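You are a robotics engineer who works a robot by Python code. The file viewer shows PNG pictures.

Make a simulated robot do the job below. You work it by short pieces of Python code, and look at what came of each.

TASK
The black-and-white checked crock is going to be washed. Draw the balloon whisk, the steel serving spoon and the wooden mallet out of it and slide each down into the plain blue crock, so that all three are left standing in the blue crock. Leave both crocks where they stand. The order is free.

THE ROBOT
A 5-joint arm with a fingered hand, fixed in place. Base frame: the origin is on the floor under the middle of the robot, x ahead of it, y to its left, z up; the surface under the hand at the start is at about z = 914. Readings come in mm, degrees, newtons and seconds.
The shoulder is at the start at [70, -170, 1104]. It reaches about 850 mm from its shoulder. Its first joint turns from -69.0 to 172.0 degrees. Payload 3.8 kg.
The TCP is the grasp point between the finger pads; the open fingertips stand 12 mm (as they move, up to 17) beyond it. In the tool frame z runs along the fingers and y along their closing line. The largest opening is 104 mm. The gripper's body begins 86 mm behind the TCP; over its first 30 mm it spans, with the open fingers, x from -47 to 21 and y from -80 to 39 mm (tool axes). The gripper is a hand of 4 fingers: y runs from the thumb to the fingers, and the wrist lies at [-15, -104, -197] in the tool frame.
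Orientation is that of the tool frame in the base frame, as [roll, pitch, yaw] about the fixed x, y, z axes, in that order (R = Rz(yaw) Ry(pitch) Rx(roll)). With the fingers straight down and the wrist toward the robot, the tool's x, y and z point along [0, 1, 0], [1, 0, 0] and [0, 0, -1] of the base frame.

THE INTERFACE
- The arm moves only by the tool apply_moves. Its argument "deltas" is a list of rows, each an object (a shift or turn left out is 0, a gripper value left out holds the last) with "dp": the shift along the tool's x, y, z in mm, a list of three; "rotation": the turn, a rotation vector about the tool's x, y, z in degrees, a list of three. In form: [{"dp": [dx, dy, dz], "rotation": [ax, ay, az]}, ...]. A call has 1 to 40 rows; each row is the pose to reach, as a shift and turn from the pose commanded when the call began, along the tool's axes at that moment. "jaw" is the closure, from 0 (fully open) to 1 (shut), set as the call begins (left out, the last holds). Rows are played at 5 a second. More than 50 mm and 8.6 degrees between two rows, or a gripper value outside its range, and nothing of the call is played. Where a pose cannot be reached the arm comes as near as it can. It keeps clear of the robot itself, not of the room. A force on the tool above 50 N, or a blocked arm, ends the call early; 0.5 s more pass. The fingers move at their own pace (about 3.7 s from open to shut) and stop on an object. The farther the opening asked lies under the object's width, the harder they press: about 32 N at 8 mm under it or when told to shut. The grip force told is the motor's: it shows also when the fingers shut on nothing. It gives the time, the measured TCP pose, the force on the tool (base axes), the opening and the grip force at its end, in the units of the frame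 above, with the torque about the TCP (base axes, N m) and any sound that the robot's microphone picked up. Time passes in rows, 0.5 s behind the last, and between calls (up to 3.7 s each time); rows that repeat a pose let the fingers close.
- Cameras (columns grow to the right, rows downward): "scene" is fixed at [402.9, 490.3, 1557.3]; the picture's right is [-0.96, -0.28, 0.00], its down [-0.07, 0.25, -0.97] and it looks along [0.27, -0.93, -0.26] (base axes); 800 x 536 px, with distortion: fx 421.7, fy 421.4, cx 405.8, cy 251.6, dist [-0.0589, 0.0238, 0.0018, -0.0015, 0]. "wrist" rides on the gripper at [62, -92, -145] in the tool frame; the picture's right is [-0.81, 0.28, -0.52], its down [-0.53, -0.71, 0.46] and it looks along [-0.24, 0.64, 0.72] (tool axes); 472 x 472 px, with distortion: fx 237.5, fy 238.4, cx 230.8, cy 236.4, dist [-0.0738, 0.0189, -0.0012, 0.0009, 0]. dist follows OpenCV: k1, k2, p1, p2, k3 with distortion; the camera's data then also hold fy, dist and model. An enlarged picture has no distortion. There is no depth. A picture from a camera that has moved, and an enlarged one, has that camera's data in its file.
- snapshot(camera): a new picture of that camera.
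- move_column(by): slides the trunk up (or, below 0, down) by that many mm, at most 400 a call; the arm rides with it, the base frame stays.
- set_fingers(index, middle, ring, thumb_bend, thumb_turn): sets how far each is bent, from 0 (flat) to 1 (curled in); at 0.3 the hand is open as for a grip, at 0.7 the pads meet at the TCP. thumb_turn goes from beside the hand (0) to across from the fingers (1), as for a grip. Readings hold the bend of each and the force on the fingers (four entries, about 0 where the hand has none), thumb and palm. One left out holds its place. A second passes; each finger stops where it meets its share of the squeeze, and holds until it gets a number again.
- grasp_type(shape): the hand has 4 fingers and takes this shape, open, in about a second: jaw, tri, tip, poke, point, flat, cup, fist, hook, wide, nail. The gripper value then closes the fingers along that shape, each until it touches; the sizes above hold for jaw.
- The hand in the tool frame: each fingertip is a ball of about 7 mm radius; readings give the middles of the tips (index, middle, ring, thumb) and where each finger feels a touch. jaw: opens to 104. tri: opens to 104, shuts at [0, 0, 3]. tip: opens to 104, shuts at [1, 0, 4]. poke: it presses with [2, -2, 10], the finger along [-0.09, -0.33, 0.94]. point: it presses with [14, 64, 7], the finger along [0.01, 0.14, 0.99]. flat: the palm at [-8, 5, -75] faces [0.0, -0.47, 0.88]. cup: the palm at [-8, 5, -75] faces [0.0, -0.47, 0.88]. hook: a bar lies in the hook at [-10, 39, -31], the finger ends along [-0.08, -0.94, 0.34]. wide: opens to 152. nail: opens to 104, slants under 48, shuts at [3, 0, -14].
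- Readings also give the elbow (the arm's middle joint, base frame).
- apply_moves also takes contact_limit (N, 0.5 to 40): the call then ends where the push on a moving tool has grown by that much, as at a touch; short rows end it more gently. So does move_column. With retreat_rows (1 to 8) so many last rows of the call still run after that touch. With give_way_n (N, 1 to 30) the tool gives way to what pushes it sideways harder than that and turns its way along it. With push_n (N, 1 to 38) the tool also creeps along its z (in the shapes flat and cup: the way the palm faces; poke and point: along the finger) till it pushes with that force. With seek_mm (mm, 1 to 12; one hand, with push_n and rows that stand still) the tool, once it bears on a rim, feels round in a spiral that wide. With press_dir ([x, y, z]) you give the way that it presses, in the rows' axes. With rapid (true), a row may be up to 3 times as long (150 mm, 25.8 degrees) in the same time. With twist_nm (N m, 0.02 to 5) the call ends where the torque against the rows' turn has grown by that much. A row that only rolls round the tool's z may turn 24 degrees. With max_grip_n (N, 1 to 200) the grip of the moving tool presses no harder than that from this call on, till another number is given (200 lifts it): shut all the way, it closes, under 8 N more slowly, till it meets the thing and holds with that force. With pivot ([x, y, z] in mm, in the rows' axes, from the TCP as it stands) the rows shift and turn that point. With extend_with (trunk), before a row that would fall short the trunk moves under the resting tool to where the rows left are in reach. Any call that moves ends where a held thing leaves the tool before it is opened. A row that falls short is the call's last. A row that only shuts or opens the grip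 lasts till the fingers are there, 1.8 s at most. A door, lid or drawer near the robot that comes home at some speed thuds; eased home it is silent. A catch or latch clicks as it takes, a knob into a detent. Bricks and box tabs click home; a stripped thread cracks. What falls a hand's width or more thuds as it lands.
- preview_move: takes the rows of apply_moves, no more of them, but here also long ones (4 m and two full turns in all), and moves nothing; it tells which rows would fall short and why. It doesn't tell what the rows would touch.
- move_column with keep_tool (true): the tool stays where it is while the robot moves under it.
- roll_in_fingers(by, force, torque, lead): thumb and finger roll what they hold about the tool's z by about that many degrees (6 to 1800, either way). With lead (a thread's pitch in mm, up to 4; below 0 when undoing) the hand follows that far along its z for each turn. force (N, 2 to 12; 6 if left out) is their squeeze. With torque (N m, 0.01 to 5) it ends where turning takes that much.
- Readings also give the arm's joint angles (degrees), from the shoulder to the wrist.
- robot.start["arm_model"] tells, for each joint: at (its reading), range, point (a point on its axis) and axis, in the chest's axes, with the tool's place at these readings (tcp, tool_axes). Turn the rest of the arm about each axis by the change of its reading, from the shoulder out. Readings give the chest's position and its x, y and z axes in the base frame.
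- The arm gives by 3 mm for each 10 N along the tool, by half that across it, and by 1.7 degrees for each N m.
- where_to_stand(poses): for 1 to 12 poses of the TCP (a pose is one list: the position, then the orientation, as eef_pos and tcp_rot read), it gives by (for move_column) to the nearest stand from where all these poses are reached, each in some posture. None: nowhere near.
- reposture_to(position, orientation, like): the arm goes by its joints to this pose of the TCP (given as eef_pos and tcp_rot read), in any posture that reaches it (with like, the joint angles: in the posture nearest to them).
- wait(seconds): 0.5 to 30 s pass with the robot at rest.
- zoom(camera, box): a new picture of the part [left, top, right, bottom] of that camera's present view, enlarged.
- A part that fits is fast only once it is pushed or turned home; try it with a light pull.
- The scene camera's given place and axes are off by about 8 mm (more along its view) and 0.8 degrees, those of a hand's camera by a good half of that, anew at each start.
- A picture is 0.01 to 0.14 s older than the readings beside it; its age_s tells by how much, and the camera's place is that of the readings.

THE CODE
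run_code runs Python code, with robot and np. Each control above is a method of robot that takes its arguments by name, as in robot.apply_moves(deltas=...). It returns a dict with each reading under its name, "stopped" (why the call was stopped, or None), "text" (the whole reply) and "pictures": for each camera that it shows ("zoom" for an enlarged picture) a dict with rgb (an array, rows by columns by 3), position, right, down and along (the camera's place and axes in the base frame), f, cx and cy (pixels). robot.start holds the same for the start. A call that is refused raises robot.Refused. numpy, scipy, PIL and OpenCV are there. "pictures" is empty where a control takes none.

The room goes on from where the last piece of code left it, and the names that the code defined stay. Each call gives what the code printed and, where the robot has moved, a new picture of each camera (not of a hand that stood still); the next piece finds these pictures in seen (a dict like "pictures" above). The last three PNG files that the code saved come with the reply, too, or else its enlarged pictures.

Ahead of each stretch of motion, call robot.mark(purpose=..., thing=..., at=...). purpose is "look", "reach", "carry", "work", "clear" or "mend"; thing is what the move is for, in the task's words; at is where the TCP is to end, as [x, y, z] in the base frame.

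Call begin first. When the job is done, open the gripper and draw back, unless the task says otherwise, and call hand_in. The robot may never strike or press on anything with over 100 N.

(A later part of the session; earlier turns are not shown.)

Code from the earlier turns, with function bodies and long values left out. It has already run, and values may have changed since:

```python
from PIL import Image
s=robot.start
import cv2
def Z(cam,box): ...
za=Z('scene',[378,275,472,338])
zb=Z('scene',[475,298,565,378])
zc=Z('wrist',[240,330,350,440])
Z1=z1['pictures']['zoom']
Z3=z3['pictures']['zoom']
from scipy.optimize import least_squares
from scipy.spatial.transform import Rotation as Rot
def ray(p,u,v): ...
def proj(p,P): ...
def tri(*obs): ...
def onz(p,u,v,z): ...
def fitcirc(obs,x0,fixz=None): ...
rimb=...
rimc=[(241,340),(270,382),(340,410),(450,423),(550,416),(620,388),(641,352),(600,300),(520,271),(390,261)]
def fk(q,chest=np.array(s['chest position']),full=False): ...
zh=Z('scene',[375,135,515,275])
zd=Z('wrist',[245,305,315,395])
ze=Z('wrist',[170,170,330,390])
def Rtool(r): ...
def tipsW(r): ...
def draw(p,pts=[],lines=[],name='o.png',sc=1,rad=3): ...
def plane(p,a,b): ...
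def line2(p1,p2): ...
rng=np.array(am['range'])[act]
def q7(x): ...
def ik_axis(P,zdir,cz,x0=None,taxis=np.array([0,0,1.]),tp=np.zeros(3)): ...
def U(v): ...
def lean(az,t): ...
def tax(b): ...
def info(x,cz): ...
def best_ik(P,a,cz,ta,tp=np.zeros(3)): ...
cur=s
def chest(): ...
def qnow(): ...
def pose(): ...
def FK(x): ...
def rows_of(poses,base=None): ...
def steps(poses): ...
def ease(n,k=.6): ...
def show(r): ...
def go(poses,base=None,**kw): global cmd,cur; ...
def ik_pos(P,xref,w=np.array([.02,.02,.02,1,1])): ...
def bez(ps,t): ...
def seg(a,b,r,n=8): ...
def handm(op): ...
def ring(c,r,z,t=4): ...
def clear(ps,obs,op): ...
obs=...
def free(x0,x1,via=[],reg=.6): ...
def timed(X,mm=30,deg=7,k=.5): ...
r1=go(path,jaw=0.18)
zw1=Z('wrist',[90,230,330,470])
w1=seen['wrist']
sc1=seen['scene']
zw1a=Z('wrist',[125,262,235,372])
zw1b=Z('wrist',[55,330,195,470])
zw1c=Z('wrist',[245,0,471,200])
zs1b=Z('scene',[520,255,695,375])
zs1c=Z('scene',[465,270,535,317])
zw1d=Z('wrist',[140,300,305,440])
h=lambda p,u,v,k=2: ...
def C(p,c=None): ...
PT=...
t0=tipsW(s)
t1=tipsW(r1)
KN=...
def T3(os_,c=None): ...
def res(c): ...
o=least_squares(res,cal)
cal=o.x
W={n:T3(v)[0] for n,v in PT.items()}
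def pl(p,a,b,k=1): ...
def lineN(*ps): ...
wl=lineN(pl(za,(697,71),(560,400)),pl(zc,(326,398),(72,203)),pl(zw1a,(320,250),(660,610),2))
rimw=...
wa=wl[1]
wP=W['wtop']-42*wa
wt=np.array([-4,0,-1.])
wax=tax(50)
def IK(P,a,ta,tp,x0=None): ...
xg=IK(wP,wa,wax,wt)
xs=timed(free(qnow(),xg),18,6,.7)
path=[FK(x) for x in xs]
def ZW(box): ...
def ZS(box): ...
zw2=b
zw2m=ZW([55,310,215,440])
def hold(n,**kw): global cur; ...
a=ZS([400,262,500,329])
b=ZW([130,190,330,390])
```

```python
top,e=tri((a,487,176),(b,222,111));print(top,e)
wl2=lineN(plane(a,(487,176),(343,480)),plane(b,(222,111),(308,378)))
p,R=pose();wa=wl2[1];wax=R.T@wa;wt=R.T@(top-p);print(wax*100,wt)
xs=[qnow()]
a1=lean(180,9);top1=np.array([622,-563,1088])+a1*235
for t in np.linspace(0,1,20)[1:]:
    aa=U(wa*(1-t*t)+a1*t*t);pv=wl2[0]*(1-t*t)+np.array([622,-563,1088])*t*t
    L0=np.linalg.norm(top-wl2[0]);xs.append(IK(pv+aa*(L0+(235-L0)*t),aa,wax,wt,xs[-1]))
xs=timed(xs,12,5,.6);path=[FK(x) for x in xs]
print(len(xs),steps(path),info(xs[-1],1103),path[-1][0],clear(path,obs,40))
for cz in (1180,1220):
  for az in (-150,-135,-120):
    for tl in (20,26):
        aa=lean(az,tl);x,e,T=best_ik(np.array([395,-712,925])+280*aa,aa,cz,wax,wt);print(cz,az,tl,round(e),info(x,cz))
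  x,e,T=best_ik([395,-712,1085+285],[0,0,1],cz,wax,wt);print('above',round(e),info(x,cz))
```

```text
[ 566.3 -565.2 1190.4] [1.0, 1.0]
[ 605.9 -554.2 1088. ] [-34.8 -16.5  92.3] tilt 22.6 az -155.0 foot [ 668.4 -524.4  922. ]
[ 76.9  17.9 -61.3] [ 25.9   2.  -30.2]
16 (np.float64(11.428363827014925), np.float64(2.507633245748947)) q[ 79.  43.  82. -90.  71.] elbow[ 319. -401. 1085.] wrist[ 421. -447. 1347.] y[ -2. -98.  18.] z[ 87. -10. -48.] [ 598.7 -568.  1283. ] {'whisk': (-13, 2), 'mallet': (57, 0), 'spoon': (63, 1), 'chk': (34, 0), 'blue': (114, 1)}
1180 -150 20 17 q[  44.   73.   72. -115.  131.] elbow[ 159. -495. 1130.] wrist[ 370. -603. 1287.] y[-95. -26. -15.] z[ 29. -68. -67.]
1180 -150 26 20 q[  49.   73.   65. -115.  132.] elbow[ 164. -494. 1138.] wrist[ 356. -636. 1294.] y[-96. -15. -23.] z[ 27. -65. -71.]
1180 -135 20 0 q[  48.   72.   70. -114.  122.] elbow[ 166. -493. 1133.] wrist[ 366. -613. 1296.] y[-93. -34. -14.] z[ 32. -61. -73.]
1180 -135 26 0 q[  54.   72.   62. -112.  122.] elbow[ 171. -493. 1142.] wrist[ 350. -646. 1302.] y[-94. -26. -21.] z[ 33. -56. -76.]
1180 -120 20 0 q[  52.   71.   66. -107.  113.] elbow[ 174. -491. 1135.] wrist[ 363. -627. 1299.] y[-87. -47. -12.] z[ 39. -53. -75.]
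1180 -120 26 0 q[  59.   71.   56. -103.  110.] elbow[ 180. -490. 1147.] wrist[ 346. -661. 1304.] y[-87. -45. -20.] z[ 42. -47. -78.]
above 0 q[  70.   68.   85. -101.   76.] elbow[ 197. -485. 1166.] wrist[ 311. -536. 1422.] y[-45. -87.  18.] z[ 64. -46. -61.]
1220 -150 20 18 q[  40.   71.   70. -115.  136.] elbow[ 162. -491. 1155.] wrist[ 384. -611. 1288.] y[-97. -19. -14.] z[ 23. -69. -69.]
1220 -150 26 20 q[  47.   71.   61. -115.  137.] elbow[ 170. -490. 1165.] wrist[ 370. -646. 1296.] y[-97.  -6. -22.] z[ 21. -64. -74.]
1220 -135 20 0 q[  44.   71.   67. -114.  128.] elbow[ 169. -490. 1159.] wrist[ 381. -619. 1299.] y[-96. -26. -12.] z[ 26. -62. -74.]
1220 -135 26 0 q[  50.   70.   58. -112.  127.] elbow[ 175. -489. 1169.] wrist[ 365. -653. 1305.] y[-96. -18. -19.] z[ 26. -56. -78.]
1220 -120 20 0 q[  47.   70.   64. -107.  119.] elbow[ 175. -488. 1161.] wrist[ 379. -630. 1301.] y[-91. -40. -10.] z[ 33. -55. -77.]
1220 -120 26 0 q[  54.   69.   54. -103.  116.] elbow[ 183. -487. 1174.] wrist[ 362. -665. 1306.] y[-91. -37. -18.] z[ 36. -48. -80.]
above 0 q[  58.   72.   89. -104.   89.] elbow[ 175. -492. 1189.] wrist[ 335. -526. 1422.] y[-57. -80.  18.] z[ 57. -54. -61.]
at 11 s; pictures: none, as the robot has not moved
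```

```python
robot.mark(purpose='carry',thing='balloon whisk',at=(path[-1][0]+[0,0,95]).tolist())
r4=go(path,contact_limit=6)
a=ZS([370,220,530,390]);b=ZW([130,190,400,460])
```

```text
stopped None
time 17.6
eef_pos [597.4, -568.4, 1283.8]
tcp_rot [160.3, -59.1, 16.1]
wrist_force [-0.4, -0.5, -0.6]
ft_torque [0.03, 0.02, -0.03]
opening 28.9
grip_force 15.1
finger forces [5.9, 4.0, 4.4, 0.0, 14.2, 0.1]
fingertips [[5.7, 18.5, 3.3], [-9.7, 19.2, 4.8], [-26.9, 16.0, 0.0], [0.8, -25.5, 3.2]]
joint angles [79.3, 42.9, 0.0, 82.0, 0.0, -90.6, 71.0]
chest position [-0.7, -0.2, 1103.2]
touch [[5.8, 15.5, 1.6], [-9.7, 14.5, 0.8], [-25.2, 12.0, -0.6], [-1.2, -23.5, -0.8]]
joints allow a turn about the tool's z of [0.0, 0.0]
err [-1.3 -0.4  0.8] [ 0.4 -0.  -0.1]
scene [370, 220, 530, 390] 1320.6 259.4 99.7 (538, 800, 3)
wrist [130, 190, 400, 460] 386.8 175.9 79.2 (472, 472, 3)
at 18 s; pictures: scene, wrist, 036_zoom.png, 037_zoom.png
```

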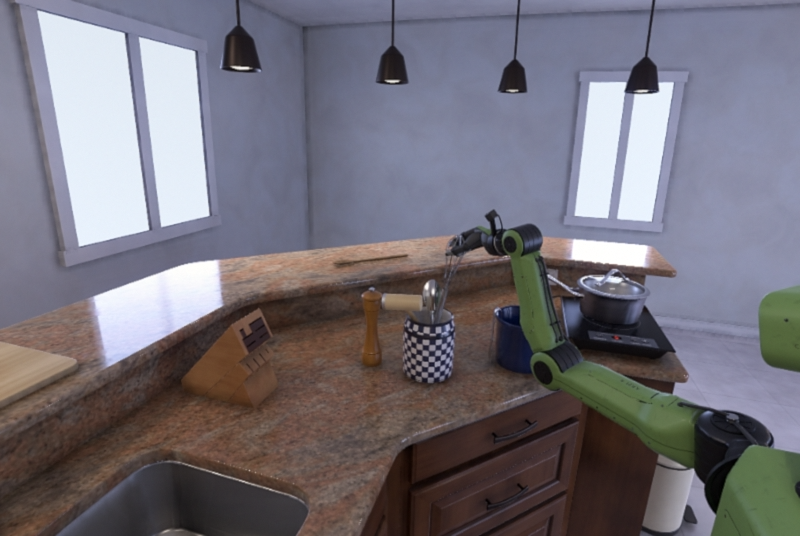

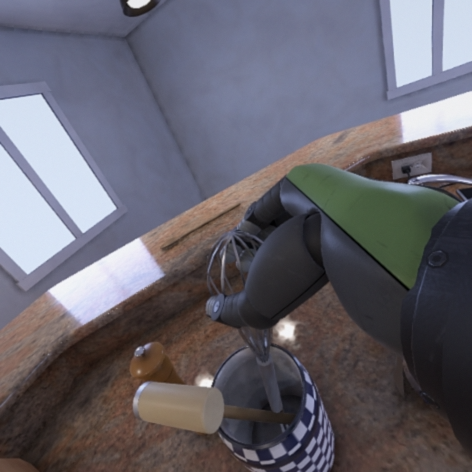

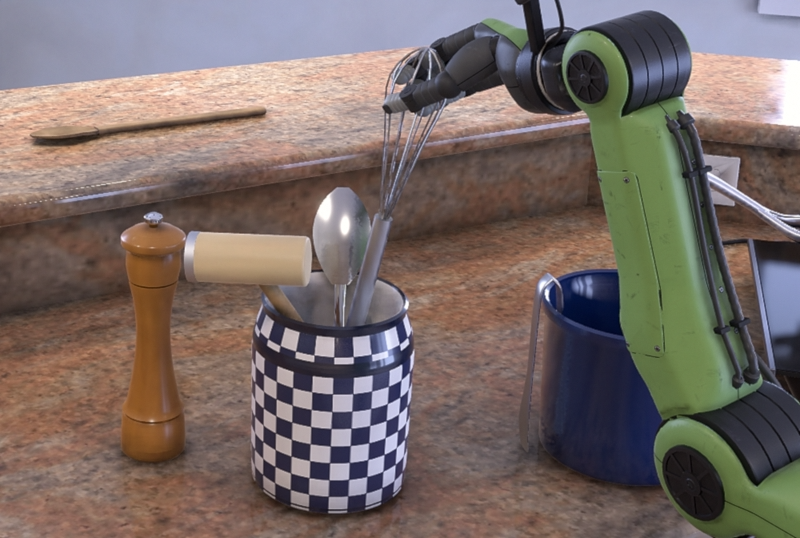

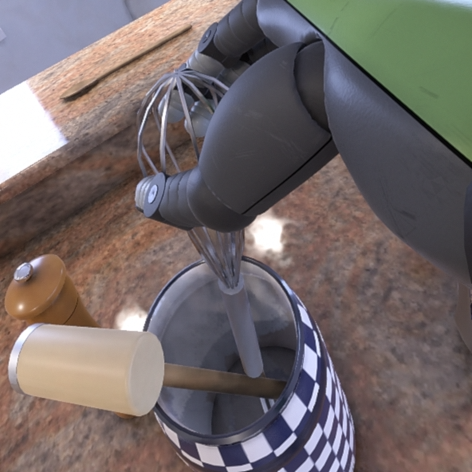

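```python
print('ferrule',tri((a,383,217),(b,231,285)),'top',tri((a,427,49),(b,177,74)))
wl3=lineN(plane(a,(383,217),(356,322)),plane(b,(231,285),(254,371)))
def online(L,p,u,v):
    o,d=ray(p,u,v);t=np.linalg.lstsq(np.c_[L[1],-d],o-L[0],rcond=None)[0];return L[0]+t[0]*L[1]
print('foot',online(wl3,b,254,372))
zw4=ZW([200,335,335,470]);draw(zw4,name='a.png',sc=2);zw4m=ZW([120,345,245,470]);draw(zw4m,name='b.png',sc=2)
```

```text
ferrule (array([ 608.5, -565.7, 1171.6]), [0.6, 0.6]) top (array([ 579. , -569. , 1321.6]), [0.0, 0.0])
[ 626.1 -569.  1088. ] [-19.5   0.4  98.1] tilt 11.3 az 179.0 foot [ 659.1 -569.8  922. ]
foot [ 637.1 -569.3 1032.6]
wrist [200, 335, 335, 470] 747.9 112.8 -314.3 (472, 472, 3)
wrist [120, 345, 245, 470] 798.7 411.4 -370.0 (472, 472, 3)
at 18 s; pictures: a.png, b.png
```

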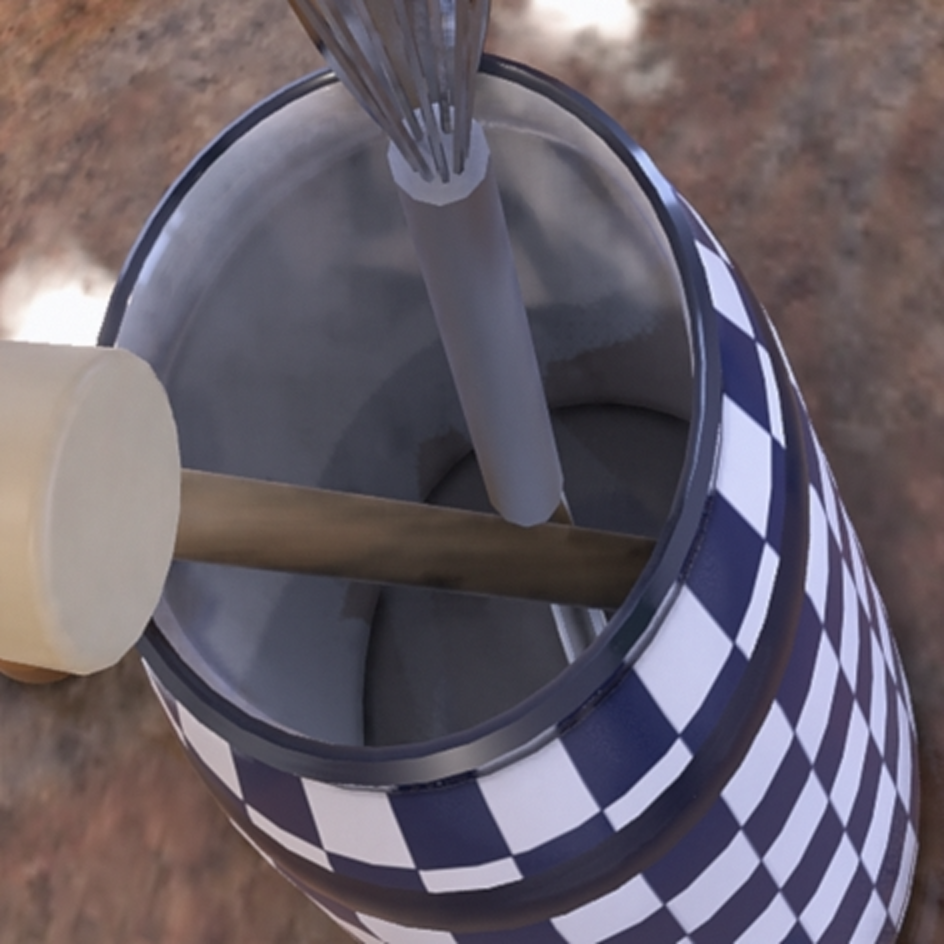

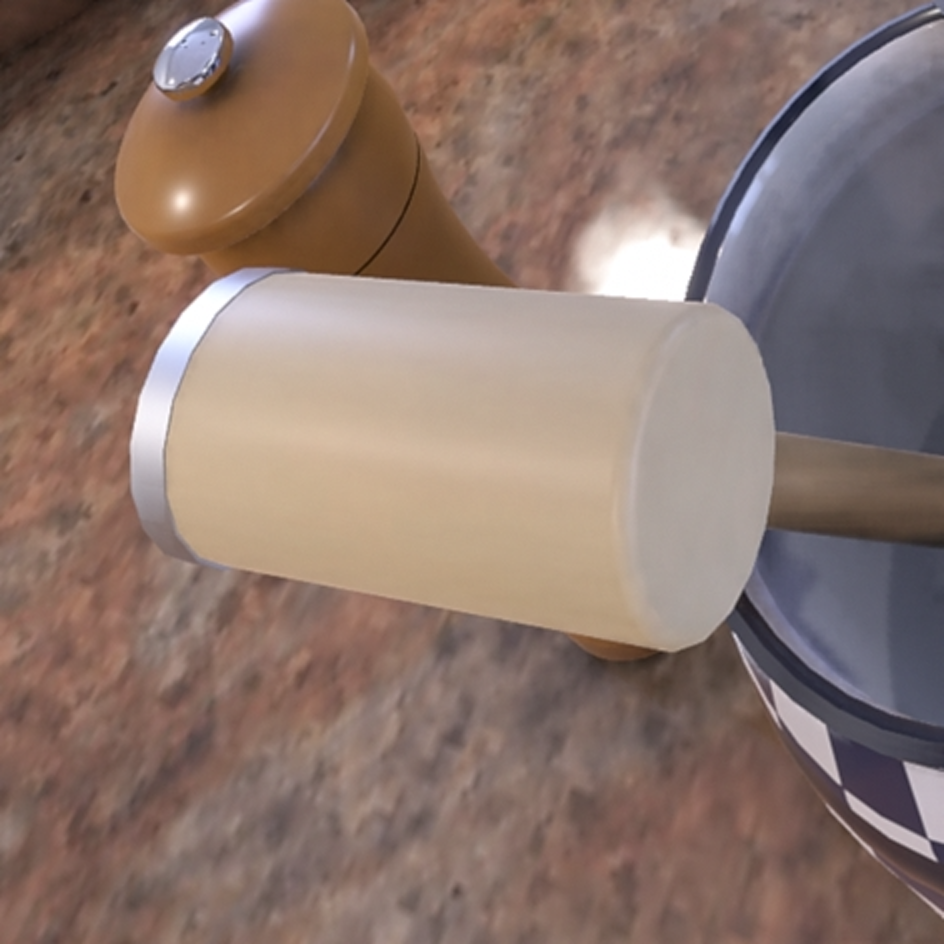

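```python
p,R=pose();wax=R.T@wl3[1];wf=R.T@(np.array([637.1,-569.3,1032.6])-p);print(wax*100,wf)
cur=robot.move_column(by=90);show(cur)
BC=np.array([395.5,-712,0.])
def objpath(feet,axes,ta,tf,n=40):
    xs=[qnow()]
    for t in np.linspace(0,1,n)[1:]: xs.append(IK(bez(feet,t),U(bez(axes,t)),ta,tf,xs[-1]))
    return xs
p,R=FK(qnow());f0=p+R@wf;a0=R@wax
xs=timed(objpath([f0,[520,-640,1135],BC+[0,0,1150],BC+[-10,-10,1110],BC+[-8,-8,1030]],[a0,lean(-135,12)],wax,wf),30,7);path=[FK(x) for x in xs]
print(len(xs),steps(path))
for x,(p,R) in zip(xs,path): print(p+R@wf,info(x,chest()[2]))
a=ZS([380,190,500,335]);draw(a,[f0],name='a.png')
```

```text
[ 74.6  16.9 -64.4] [-196.1  -43.3  156.1]
stopped None
time 19.2
eef_pos [598.1, -568.6, 1372.9]
tcp_rot [160.1, -58.7, 16.3]
wrist_force [0.1, 0.2, -0.2]
ft_torque [-0.01, -0.02, 0.0]
opening 29.0
grip_force 15.4
finger forces [6.1, 4.8, 4.5, 0.1, 14.5, 0.0]
fingertips [[5.7, 18.5, 3.3], [-9.7, 19.2, 4.8], [-26.9, 16.0, 0.0], [-0.3, -27.1, 3.1]]
joint angles [79.6, 42.8, 0.0, 81.7, 0.0, -90.6, 70.5]
chest position [1.2, 0.0, 1193.0]
touch [[5.9, 14.5, 1.9], [-10.9, 14.5, 0.3], [-24.7, 12.1, -0.3], [-0.7, -23.1, -0.8]]
17 (np.float64(28.547889556236075), np.float64(4.3186806166510125))
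[ 625.1 -576.  1124.5] q[ 80.  44.  82. -92.  71.] elbow[ 315. -405. 1178.] wrist[ 412. -452. 1442.] y[ -4. -99.  17.] z[ 86. -12. -49.]
[ 611.2 -584.4 1125.9] q[ 80.  45.  83. -93.  71.] elbow[ 309. -412. 1180.] wrist[ 403. -457. 1445.] y[ -7. -99.  16.] z[ 86. -14. -49.]
[ 594.7 -594.4 1127.5] q[ 80.  47.  83. -95.  72.] elbow[ 301. -419. 1182.] wrist[ 391. -464. 1448.] y[-10. -98.  15.] z[ 85. -16. -49.]
[ 576.1 -605.5 1129.2] q[ 80.  49.  84. -96.  73.] elbow[ 293. -427. 1185.] wrist[ 379. -472. 1452.] y[-14. -98.  13.] z[ 85. -19. -50.]
[ 555.7 -617.8 1130.9] q[ 81.  51.  84. -98.  73.] elbow[ 283. -435. 1188.] wrist[ 365. -481. 1457.] y[-18. -98.  12.] z[ 84. -22. -50.]
[ 533.9 -630.9 1132.4] q[ 81.  54.  84. -99.  73.] elbow[ 272. -443. 1191.] wrist[ 350. -491. 1461.] y[-22. -97.  10.] z[ 82. -24. -51.]
[ 511.1 -644.5 1133.3] q[  82.   56.   84. -100.   73.] elbow[ 261. -451. 1195.] wrist[ 335. -502. 1465.] y[-27. -96.   9.] z[ 81. -27. -52.]
[ 487.8 -658.5 1133.3] q[  82.   59.   83. -101.   73.] elbow[ 249. -459. 1198.] wrist[ 320. -514. 1468.] y[-31. -95.   7.] z[ 80. -30. -53.]
[ 464.4 -672.5 1131.8] q[  82.   61.   82. -102.   74.] elbow[ 236. -467. 1201.] wrist[ 305. -527. 1471.] y[-36. -93.   6.] z[ 78. -33. -54.]
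[ 441.8 -686.2 1127.9] q[  82.   64.   81. -102.   74.] elbow[ 223. -473. 1202.] wrist[ 292. -540. 1471.] y[-40. -92.   4.] z[ 76. -35. -55.]
[ 421.  -698.9 1120.3] q[  81.   66.   80. -102.   75.] elbow[ 210. -480. 1202.] wrist[ 283. -552. 1468.] y[-45. -89.   2.] z[ 73. -38. -56.]
[ 404.4 -709.2 1107.7] q[  79.   68.   79. -103.   78.] elbow[ 198. -485. 1199.] wrist[ 279. -563. 1460.] y[-51. -86.   0.] z[ 70. -41. -58.]
[ 394.1 -715.7 1091.1] q[  76.   70.   78. -103.   82.] elbow[ 187. -489. 1193.] wrist[ 283. -571. 1449.] y[-57. -82.  -1.] z[ 66. -45. -60.]
[ 389.4 -718.9 1073.4] q[  72.   72.   78. -104.   86.] elbow[ 180. -492. 1187.] wrist[ 292. -575. 1436.] y[-62. -79.  -2.] z[ 63. -47. -62.]
[ 387.7 -720.  1056.6] q[  68.   72.   78. -105.   90.] elbow[ 175. -493. 1182.] wrist[ 302. -578. 1423.] y[-66. -75.  -3.] z[ 59. -50. -63.]
[ 387.4 -720.1 1041.9] q[  65.   73.   78. -106.   94.] elbow[ 172. -494. 1177.] wrist[ 311. -580. 1411.] y[-70. -72.  -4.] z[ 56. -51. -65.]
[ 387.5 -720.  1030. ] q[  62.   73.   77. -106.   96.] elbow[ 170. -494. 1174.] wrist[ 319. -582. 1401.] y[-72. -69.  -4.] z[ 54. -53. -66.]
scene [380, 190, 500, 335] 1554.6 272.9 228.5 (538, 800, 3)
at 19 s; pictures: scene, wrist, a.png
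```

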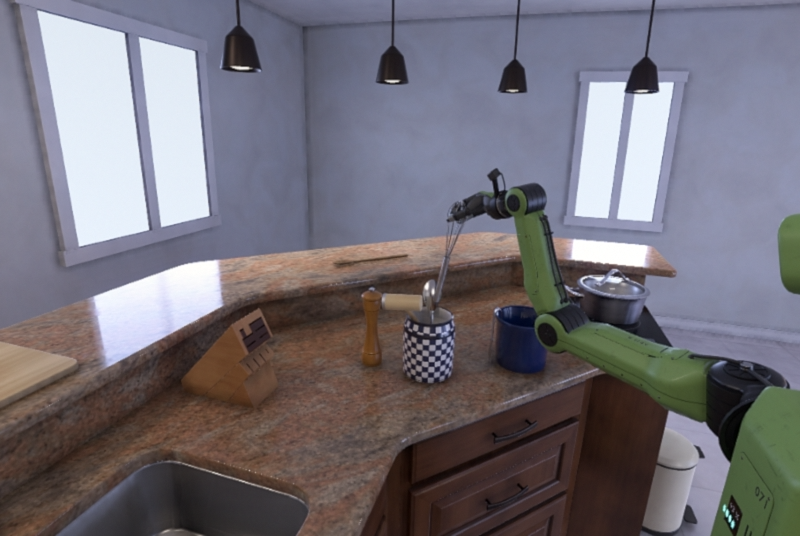

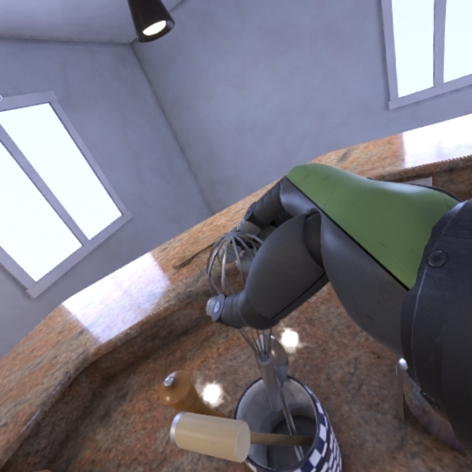

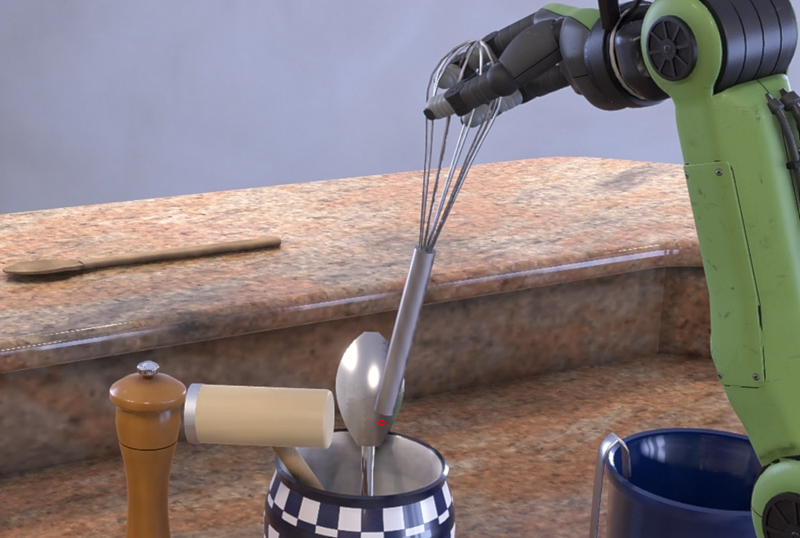

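```python
zw5=ZW([225,335,355,470])
p,R=pose();ft=online((p+R@wf,R@wax),a,384,414);wf=R.T@(ft-p);print(ft,wf)
robot.mark(purpose='carry',thing='balloon whisk',at=path[-1][0].tolist())
r5=go(path)
a=ZS([460,215,590,380]);b=ZW([170,280,360,470]);draw(b,name='b.png',sc=2);draw(a,name='a.png');draw(zw5,name='c.png',sc=2)
```

```text
wrist [225, 335, 355, 470] 744.4 37.6 -312.2 (472, 472, 3)
[ 634.6 -570.3 1129.8] [-189.8  -41.8  150.6]
stopped None
time 23.0
eef_pos [357.5, -765.3, 1279.7]
tcp_rot [-176.4, -48.6, -49.0]
wrist_force [0.0, -0.6, -0.5]
ft_torque [-0.01, 0.01, -0.03]
opening 29.0
grip_force 15.0
finger forces [5.9, 4.7, 4.4, 0.0, 14.3, 0.0]
fingertips [[5.7, 18.5, 3.3], [-9.6, 18.9, 3.3], [-26.9, 16.0, 0.0], [-0.3, -27.1, 3.1]]
joint angles [62.2, 73.2, 0.0, 77.3, 0.0, -106.6, 96.4]
chest position [0.1, -0.4, 1195.2]
touch [[6.2, 13.9, 2.6], [-10.7, 14.9, 0.5], [-24.9, 12.4, -0.2], [-1.2, -22.5, -1.4]]
joints allow a turn about the tool's z of [0.0, 0.0]
err [ 0.6 -0.4  1.3] [ 0.3  0.1 -0.2]
scene [460, 215, 590, 380] 1353.4 12.2 119.5 (538, 800, 3)
wrist [170, 280, 360, 470] 542.3 152.3 -99.8 (472, 472, 3)
at 23 s; pictures: scene, wrist, b.png, a.png, c.png
```

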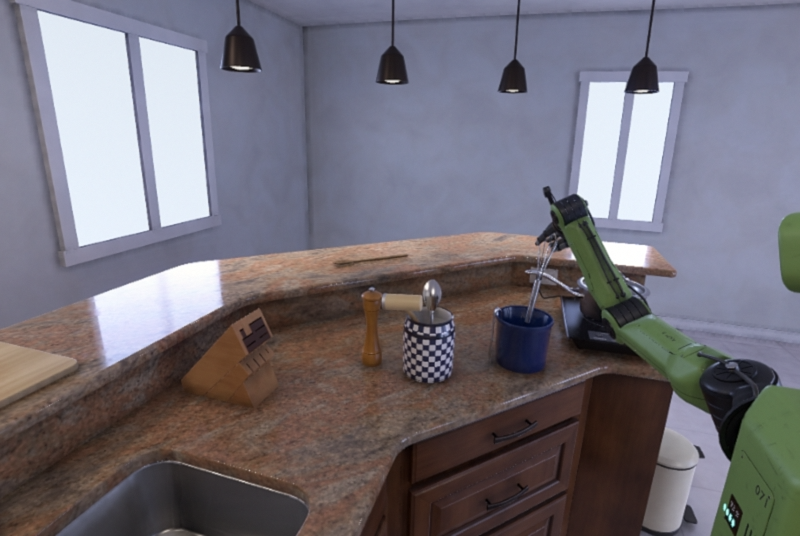

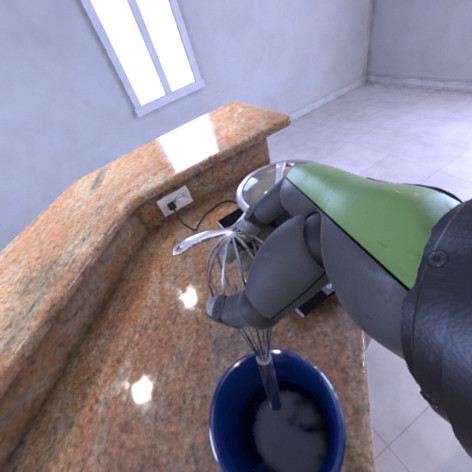

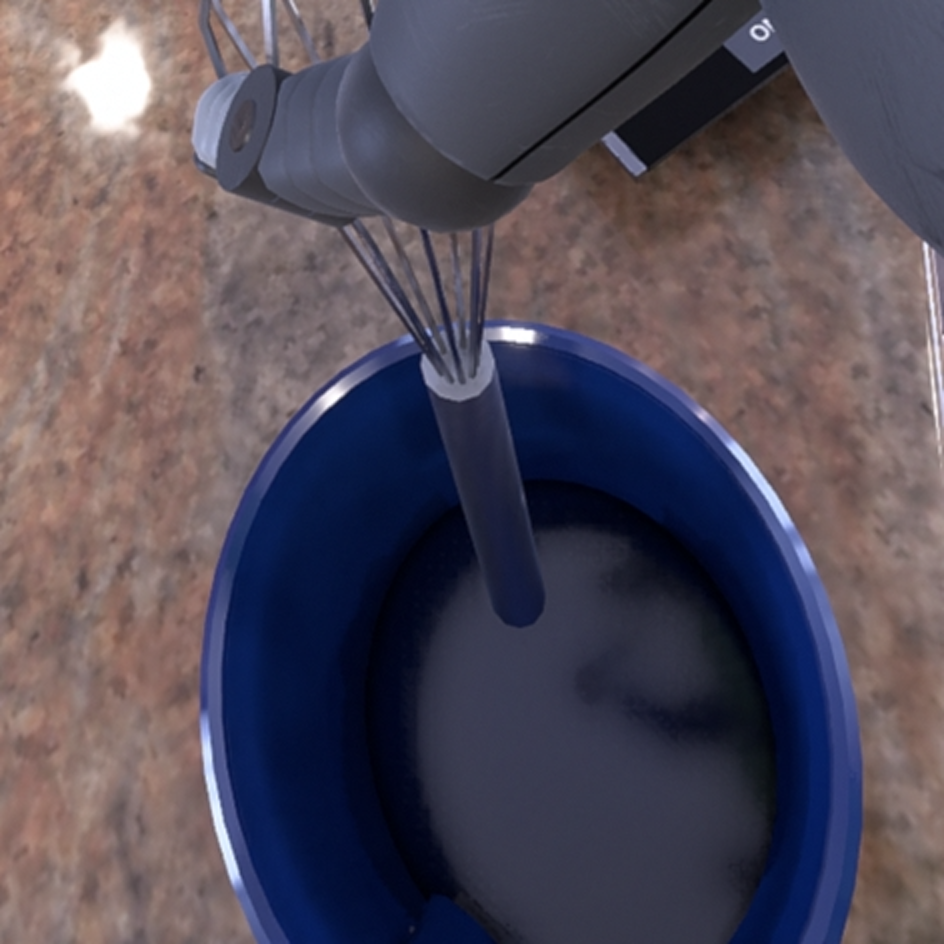

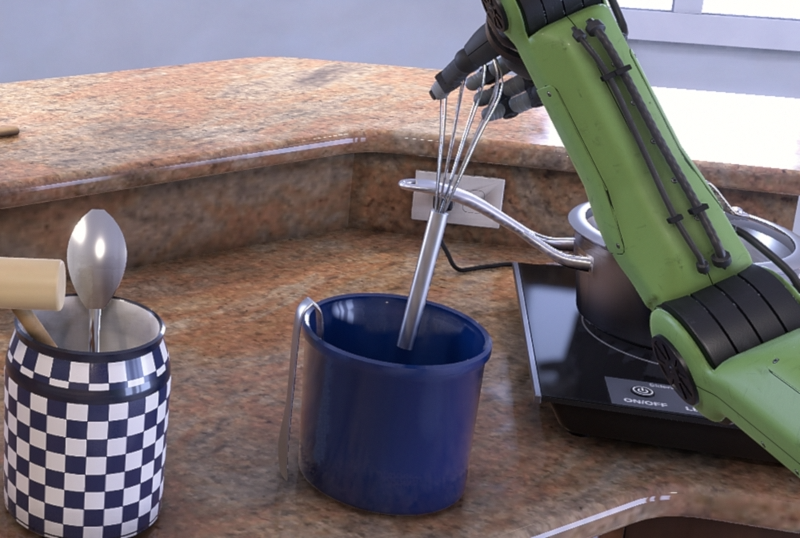

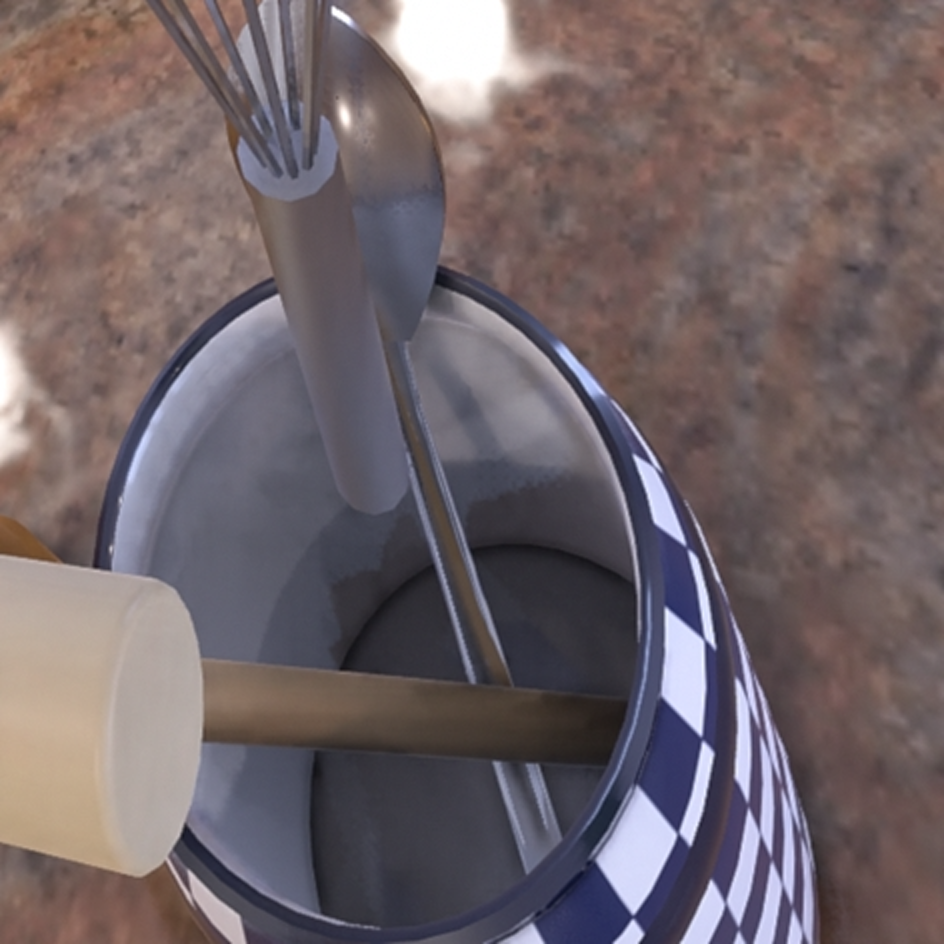

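```python
hf=lambda L:[(x/2,y/2) for x,y in L]
ro=hf([(245,925),(200,720),(215,570),(265,460),(340,370),(520,321),(620,345),(720,425),(800,545),(850,680),(862,800),(850,920)])
print('rim',fitcirc([(C(zb),rimb),(b,ro)],[400,-700,1060,80]))
print('rim in',fitcirc([(b,hf([(270,930),(222,720),(237,575),(285,470),(355,390),(520,345),(610,365),(705,445),(780,555),(825,690),(836,800),(822,920)]))],[400,-700,1060,80],1060))
for z in (918,925):print('floor',fitcirc([(b,hf([(415,900),(375,790),(368,670),(400,565),(455,505),(550,480),(640,510),(715,590),(762,690),(775,800),(750,915)]))],[400,-700,z,80],z))
ft,e=tri((a,404,347),(b,259.5,302));fe,e2=tri((a,440,209),(b,229,183));print(ft,e,fe,e2)
p,R=pose();print(p+R@wf,R@wax*100,U(fe-ft)*100)
```

```text
rim (array([ 395.4, -709.8, 1061.8,   84.5]), array([-0.9,  1.2,  1.2, -0. ,  0. , -0.3, -1.2,  0.3,  1.3,  1.1, -0.2,
       -0.3,  0. , -0.9,  0.6, -0.2, -0.1, -1.2,  0.2, -0.2,  1.4, -0.1,
       -1.2, -0.4, -0.4,  0.3]))
rim in (array([ 396.1, -708.7, 1060. ,   78.8]), array([ 1.2, -0.3, -0.4, -1.1,  0. ,  0.3,  2. , -0.3, -0.8, -0.8, -0.3,
        0.6]))
floor (array([ 397.1, -709.4,  918. ,   70.9]), array([ 1.3, -0.7, -1.1, -0.1,  0.4,  0.4,  0.8, -0.7, -0.4, -0.4,  0.5]))
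floor (array([ 396.8, -708.6,  906.1,   70. ]), array([ 1.3, -0.7, -1. , -0.1,  0.4,  0.4,  0.8, -0.7, -0.4, -0.4,  0.5]))
[ 385.5 -720.5 1039.8] [0.1, 0.1] [ 366.2 -738.  1171.1] [0.2, 0.2]
[ 386.5 -720.6 1039.7] [-14.5 -15.1  97.8] [-14.4 -13.   98.1]
at 23 s; pictures: none, as the robot has not moved
```

```python
BC=np.array([396,-709,0.])
p,R=pose();wax=R.T@U(U(fe-ft)+R@wax);wf=R.T@(ft-p)
aE=lean(-133,27);fE=BC+[5,5,0]
p,R=FK(qnow());f0=p+R@wf;a0=R@wax
xs=timed(objpath([f0,fE+[0,0,938]],[a0,aE],wax,wf,20),25,6);path=[FK(x) for x in xs]
xe=IK(fE+[0,0,921],aE,wax,wf,xs[-1])
print(len(xs),steps(path),info(xe,chest()[2]),clear(path+[FK(xe)],{'b':obs['blue']},80))
robot.mark(purpose='carry',thing='balloon whisk',at=FK(xe)[0].tolist())
go(path)
if not cur['stopped']:
    path=[FK(IK(fE+[0,0,z],aE,wax,wf)) for z in np.arange(935,913,-3)]
    go(path,contact_limit=1.5)
p,R=pose();print('foot',p+R@wf)
a=ZS([470,245,600,380]);b=ZW([170,210,430,470])
```

```text
8 (np.float64(20.787808460301882), np.float64(4.53013057089743)) q[  57.   70.   57. -110.  119.] elbow[ 181. -489. 1157.] wrist[ 353. -658. 1309.] y[-93. -28. -25.] z[ 36. -50. -79.] {'b': (62, 8)}
stopped None
time 25.8
eef_pos [328.9, -798.2, 1152.6]
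tcp_rot [-161.9, -35.1, -81.3]
wrist_force [-0.2, -0.1, -1.0]
ft_torque [0.0, 0.03, -0.01]
opening 29.0
grip_force 15.0
finger forces [5.7, 5.2, 4.8, 0.0, 14.4, 0.0]
fingertips [[5.7, 18.5, 3.3], [-10.6, 19.1, 2.9], [-26.9, 16.0, 0.0], [1.2, -26.0, 2.8]]
joint angles [58.5, 71.1, 0.0, 58.6, 0.0, -110.1, 116.6]
chest position [0.8, -0.8, 1192.4]
touch [[4.3, 13.8, 1.2], [-10.6, 14.6, 1.0], [-25.4, 11.7, -0.2], [-1.5, -22.8, -2.2]]
joints allow a turn about the tool's z of [0.0, 0.0]
err [ 0.7 -0.9 -0.6] [-0.2 -0.   0.3]
stopped stopped in row 7: the force on the tool changed by as much as was asked; the commanded pose now lies on the row's line, as far along as the tool got
time 27.6
eef_pos [328.9, -797.3, 1140.0]
tcp_rot [-162.4, -34.2, -83.0]
wrist_force [0.6, -1.2, -0.9]
ft_torque [0.01, -0.01, 0.01]
opening 29.0
grip_force 14.9
finger forces [5.7, 5.0, 5.2, 0.1, 14.5, 0.0]
fingertips [[5.7, 18.5, 3.3], [-10.6, 19.1, 2.9], [-26.9, 16.0, 0.0], [-0.3, -25.3, 2.7]]
joint angles [57.1, 70.6, 0.0, 57.7, 0.0, -110.7, 118.9]
chest position [0.7, -0.7, 1192.4]
touch [[4.6, 14.4, 1.5], [-10.5, 15.6, 0.8], [-24.8, 12.1, -0.5], [-0.4, -21.9, -1.1]]
joints allow a turn about the tool's z of [0.0, 0.0]
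stopped in row 7 the force on the tool changed by as much as was asked; the commanded pose now lies on the row's line, as far along as the tool got
err [ 1.3  0.1 11. ] [-0.3 -0.5  0.9]
foot [ 402.7 -703.7  925.2]
scene [470, 245, 600, 380] 1651.8 -113.1 26.9 (538, 800, 3)
wrist [170, 210, 430, 470] 400.9 109.9 46.5 (472, 472, 3)
at 28 s; pictures: scene, wrist, 051_zoom.png, 052_zoom.png
```

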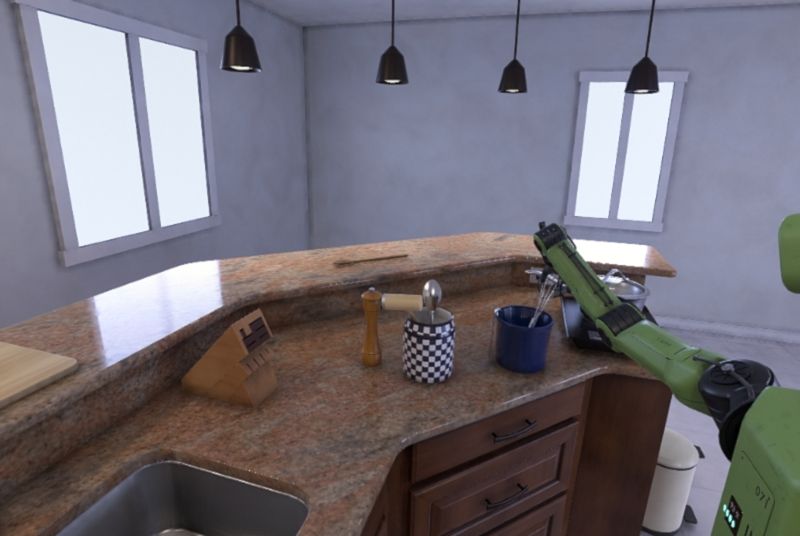

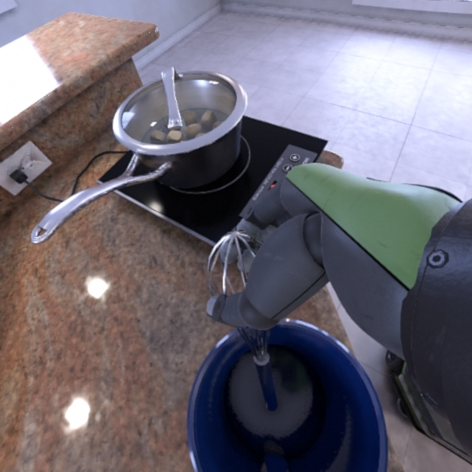

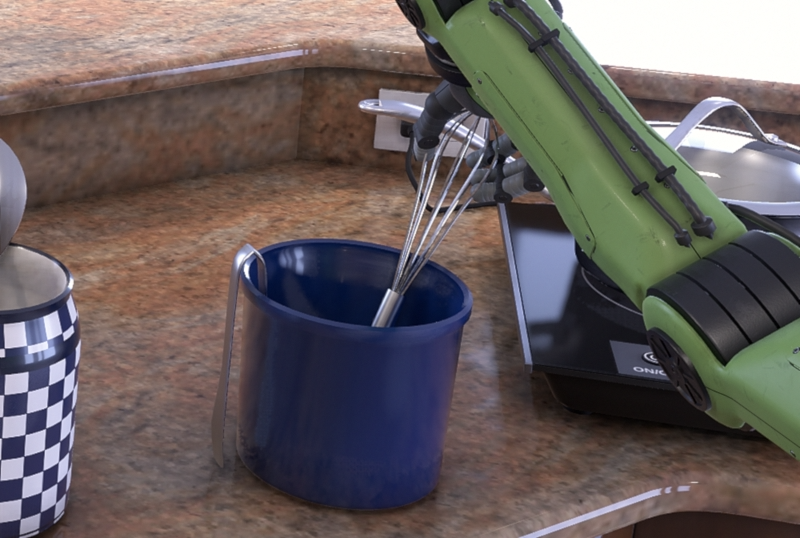

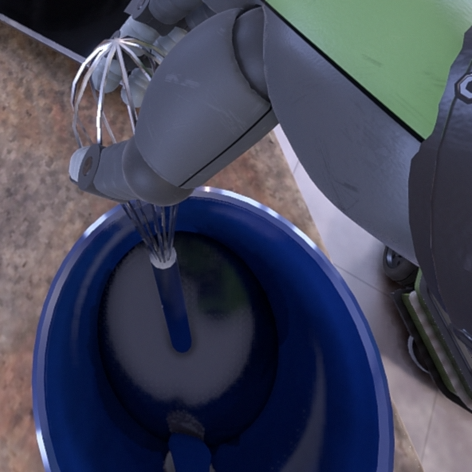

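```python
fe,e2=tri((a,394,292),(b,163,257));print(fe,e2)
p,R=pose();ft=p+R@wf;ax=U(fe-ft);pr=ft+ax*(1061-ft[2])/ax[2];print(pr,np.linalg.norm((pr-BC)[:2]))
print('tongs tip',onz(b,188,434,930))
robot.mark(purpose='clear',thing='balloon whisk',at=cur['eef_pos'])
hold(1,jaw=0.2)
a=ZS([470,245,600,380]);b=ZW([170,210,430,470])
```

```text
[ 363.8 -747.6 1041.6] [1.0, 1.0]
[ 357.4 -754.9 1061. ] 59.98172191402953
tongs tip [ 448.4 -680.4  930. ]
stopped None
time 29.1
eef_pos [328.6, -797.0, 1140.2]
tcp_rot [-162.5, -34.3, -83.0]
wrist_force [-1.1, 1.0, 0.7]
ft_torque [0.01, -0.02, 0.03]
opening 82.9
grip_force 0.3
finger forces [0.1, 0.1, 0.1, 0.0, 0.0, 0.0]
fingertips [[6.3, 47.8, 4.5], [-10.8, 48.4, 4.0], [-28.2, 49.5, 0.1], [-0.3, -49.6, 2.7]]
joint angles [57.0, 70.6, 0.0, 57.8, 0.0, -110.8, 118.9]
chest position [0.7, -0.6, 1192.4]
mean force [0.11, 0.09, -0.09]
joints allow a turn about the tool's z of [0.0, 0.0]
scene [470, 245, 600, 380] 1651.8 -113.1 26.9 (538, 800, 3)
wrist [170, 210, 430, 470] 400.9 109.9 46.5 (472, 472, 3)
at 29 s; pictures: scene, wrist, 055_zoom.png, 056_zoom.png
```

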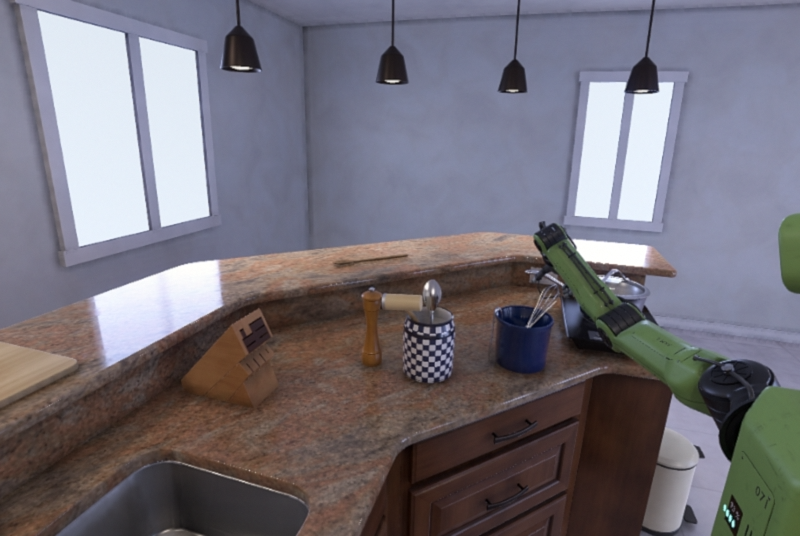

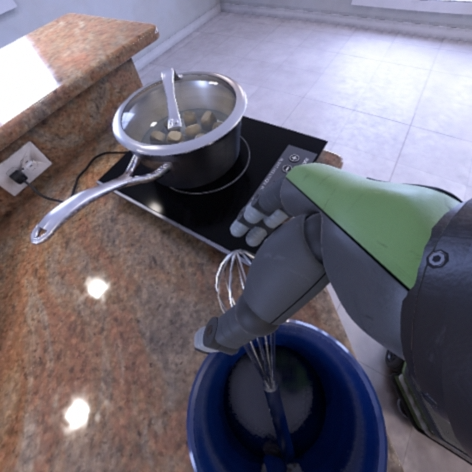

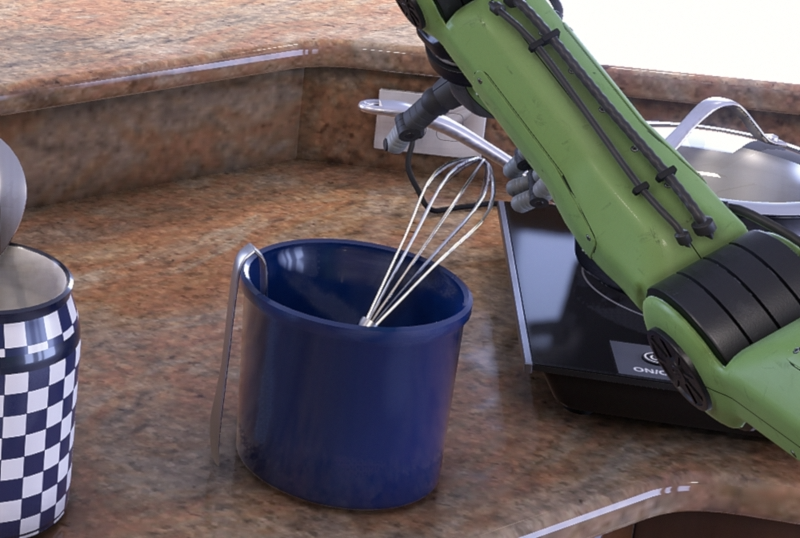

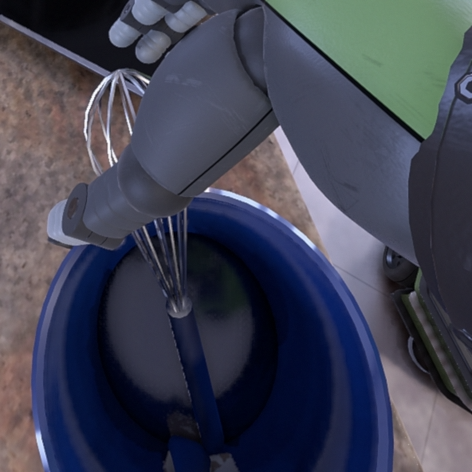

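```python
wtop,e=tri((a,479,160),(b,118,73));wfe,e2=tri((a,368,323),(b,179,306));print(wtop,e,wfe,e2)
wa=U(wtop-wfe);wfoot=wtop-287*wa;print(wa*100,wfoot,np.degrees(np.arccos(wa[2])),np.degrees(np.arctan2(wa[1],wa[0])))
zt=ZW([225,360,335,470]);im=(255*(zt['rgb']/255.)**.5).astype(np.uint8);Image.fromarray(cv2.resize(im,None,fx=2,fy=2,interpolation=cv2.INTER_CUBIC)).save('a.png')
zb2=ZS([475,298,565,378]);draw(zb2,name='b.png')
for z in(1065,1072):print('tongs top',onz(zb2,247,62,z)-BC)
# mallet and spoon
for p_ in (zw2,zw2m,zw4,zw4m,zw5): p_.pop('R',None)
me,e=tri((C(za),368,239),(C(zw1b),281,188),(zw2m,320,204),(zw4m,351,238));print('mend',me,e)
m2,e=tri((C(za),56,226),(zw4m,113,208),(zw2m,107,297),(C(zw1b),108,321));print('mfar',m2,e,np.linalg.norm(m2-me))
ml=lineN(pl(za,(261,305),(328,392)),pl(zw1d,(85,587),(395,468),2),plane(zw4,(90,257),(315,286)),plane(zw5,(101,350),(305,365)))
sl=lineN(pl(za,(455,302),(453,415)),pl(zd,(308,355),(105,348)),plane(zw5,(197,172),(270,425)))
print(U(m2-me)@ml[1],U(m2-me)*100)
```

```text
[ 308.8 -802.  1137.8] [1.7, 1.7] [ 381.  -726.8 1022.3] [1.1, 1.1]
[-46.4 -48.3  74.3] [ 441.9 -663.3  924.7] 42.04127675920332 -133.8209797456089
wrist [225, 360, 335, 470] 905.1 36.2 -479.5 (472, 472, 3)
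scene [475, 298, 565, 378] 2784.6 -362.1 -307.5 (538, 800, 3)
tongs top [  80.6  -37.2 1065. ]
tongs top [  79.7  -19.8 1072. ]
mend [ 662.6 -519.1 1141.9] [0.1, 1.0, 1.1, 0.3]
mfar [ 761.9 -508.  1139.1] [1.6, 0.7, 1.7, 0.2] 100.00568339961734
[ 684.5 -535.8 1088. ] [47.6 32.7 81.6] tilt 35.3 az 35.0 foot [ 587.8 -602.3  922. ]
[ 660.3 -636.  1088. ] [ 12.5 -47.9  86.9] tilt 29.7 az -75.0 foot [ 636.4 -544.4  922. ]
0.48610578814418437 [99.3 11.1 -2.8]
at 29 s; pictures: a.png, b.png
```

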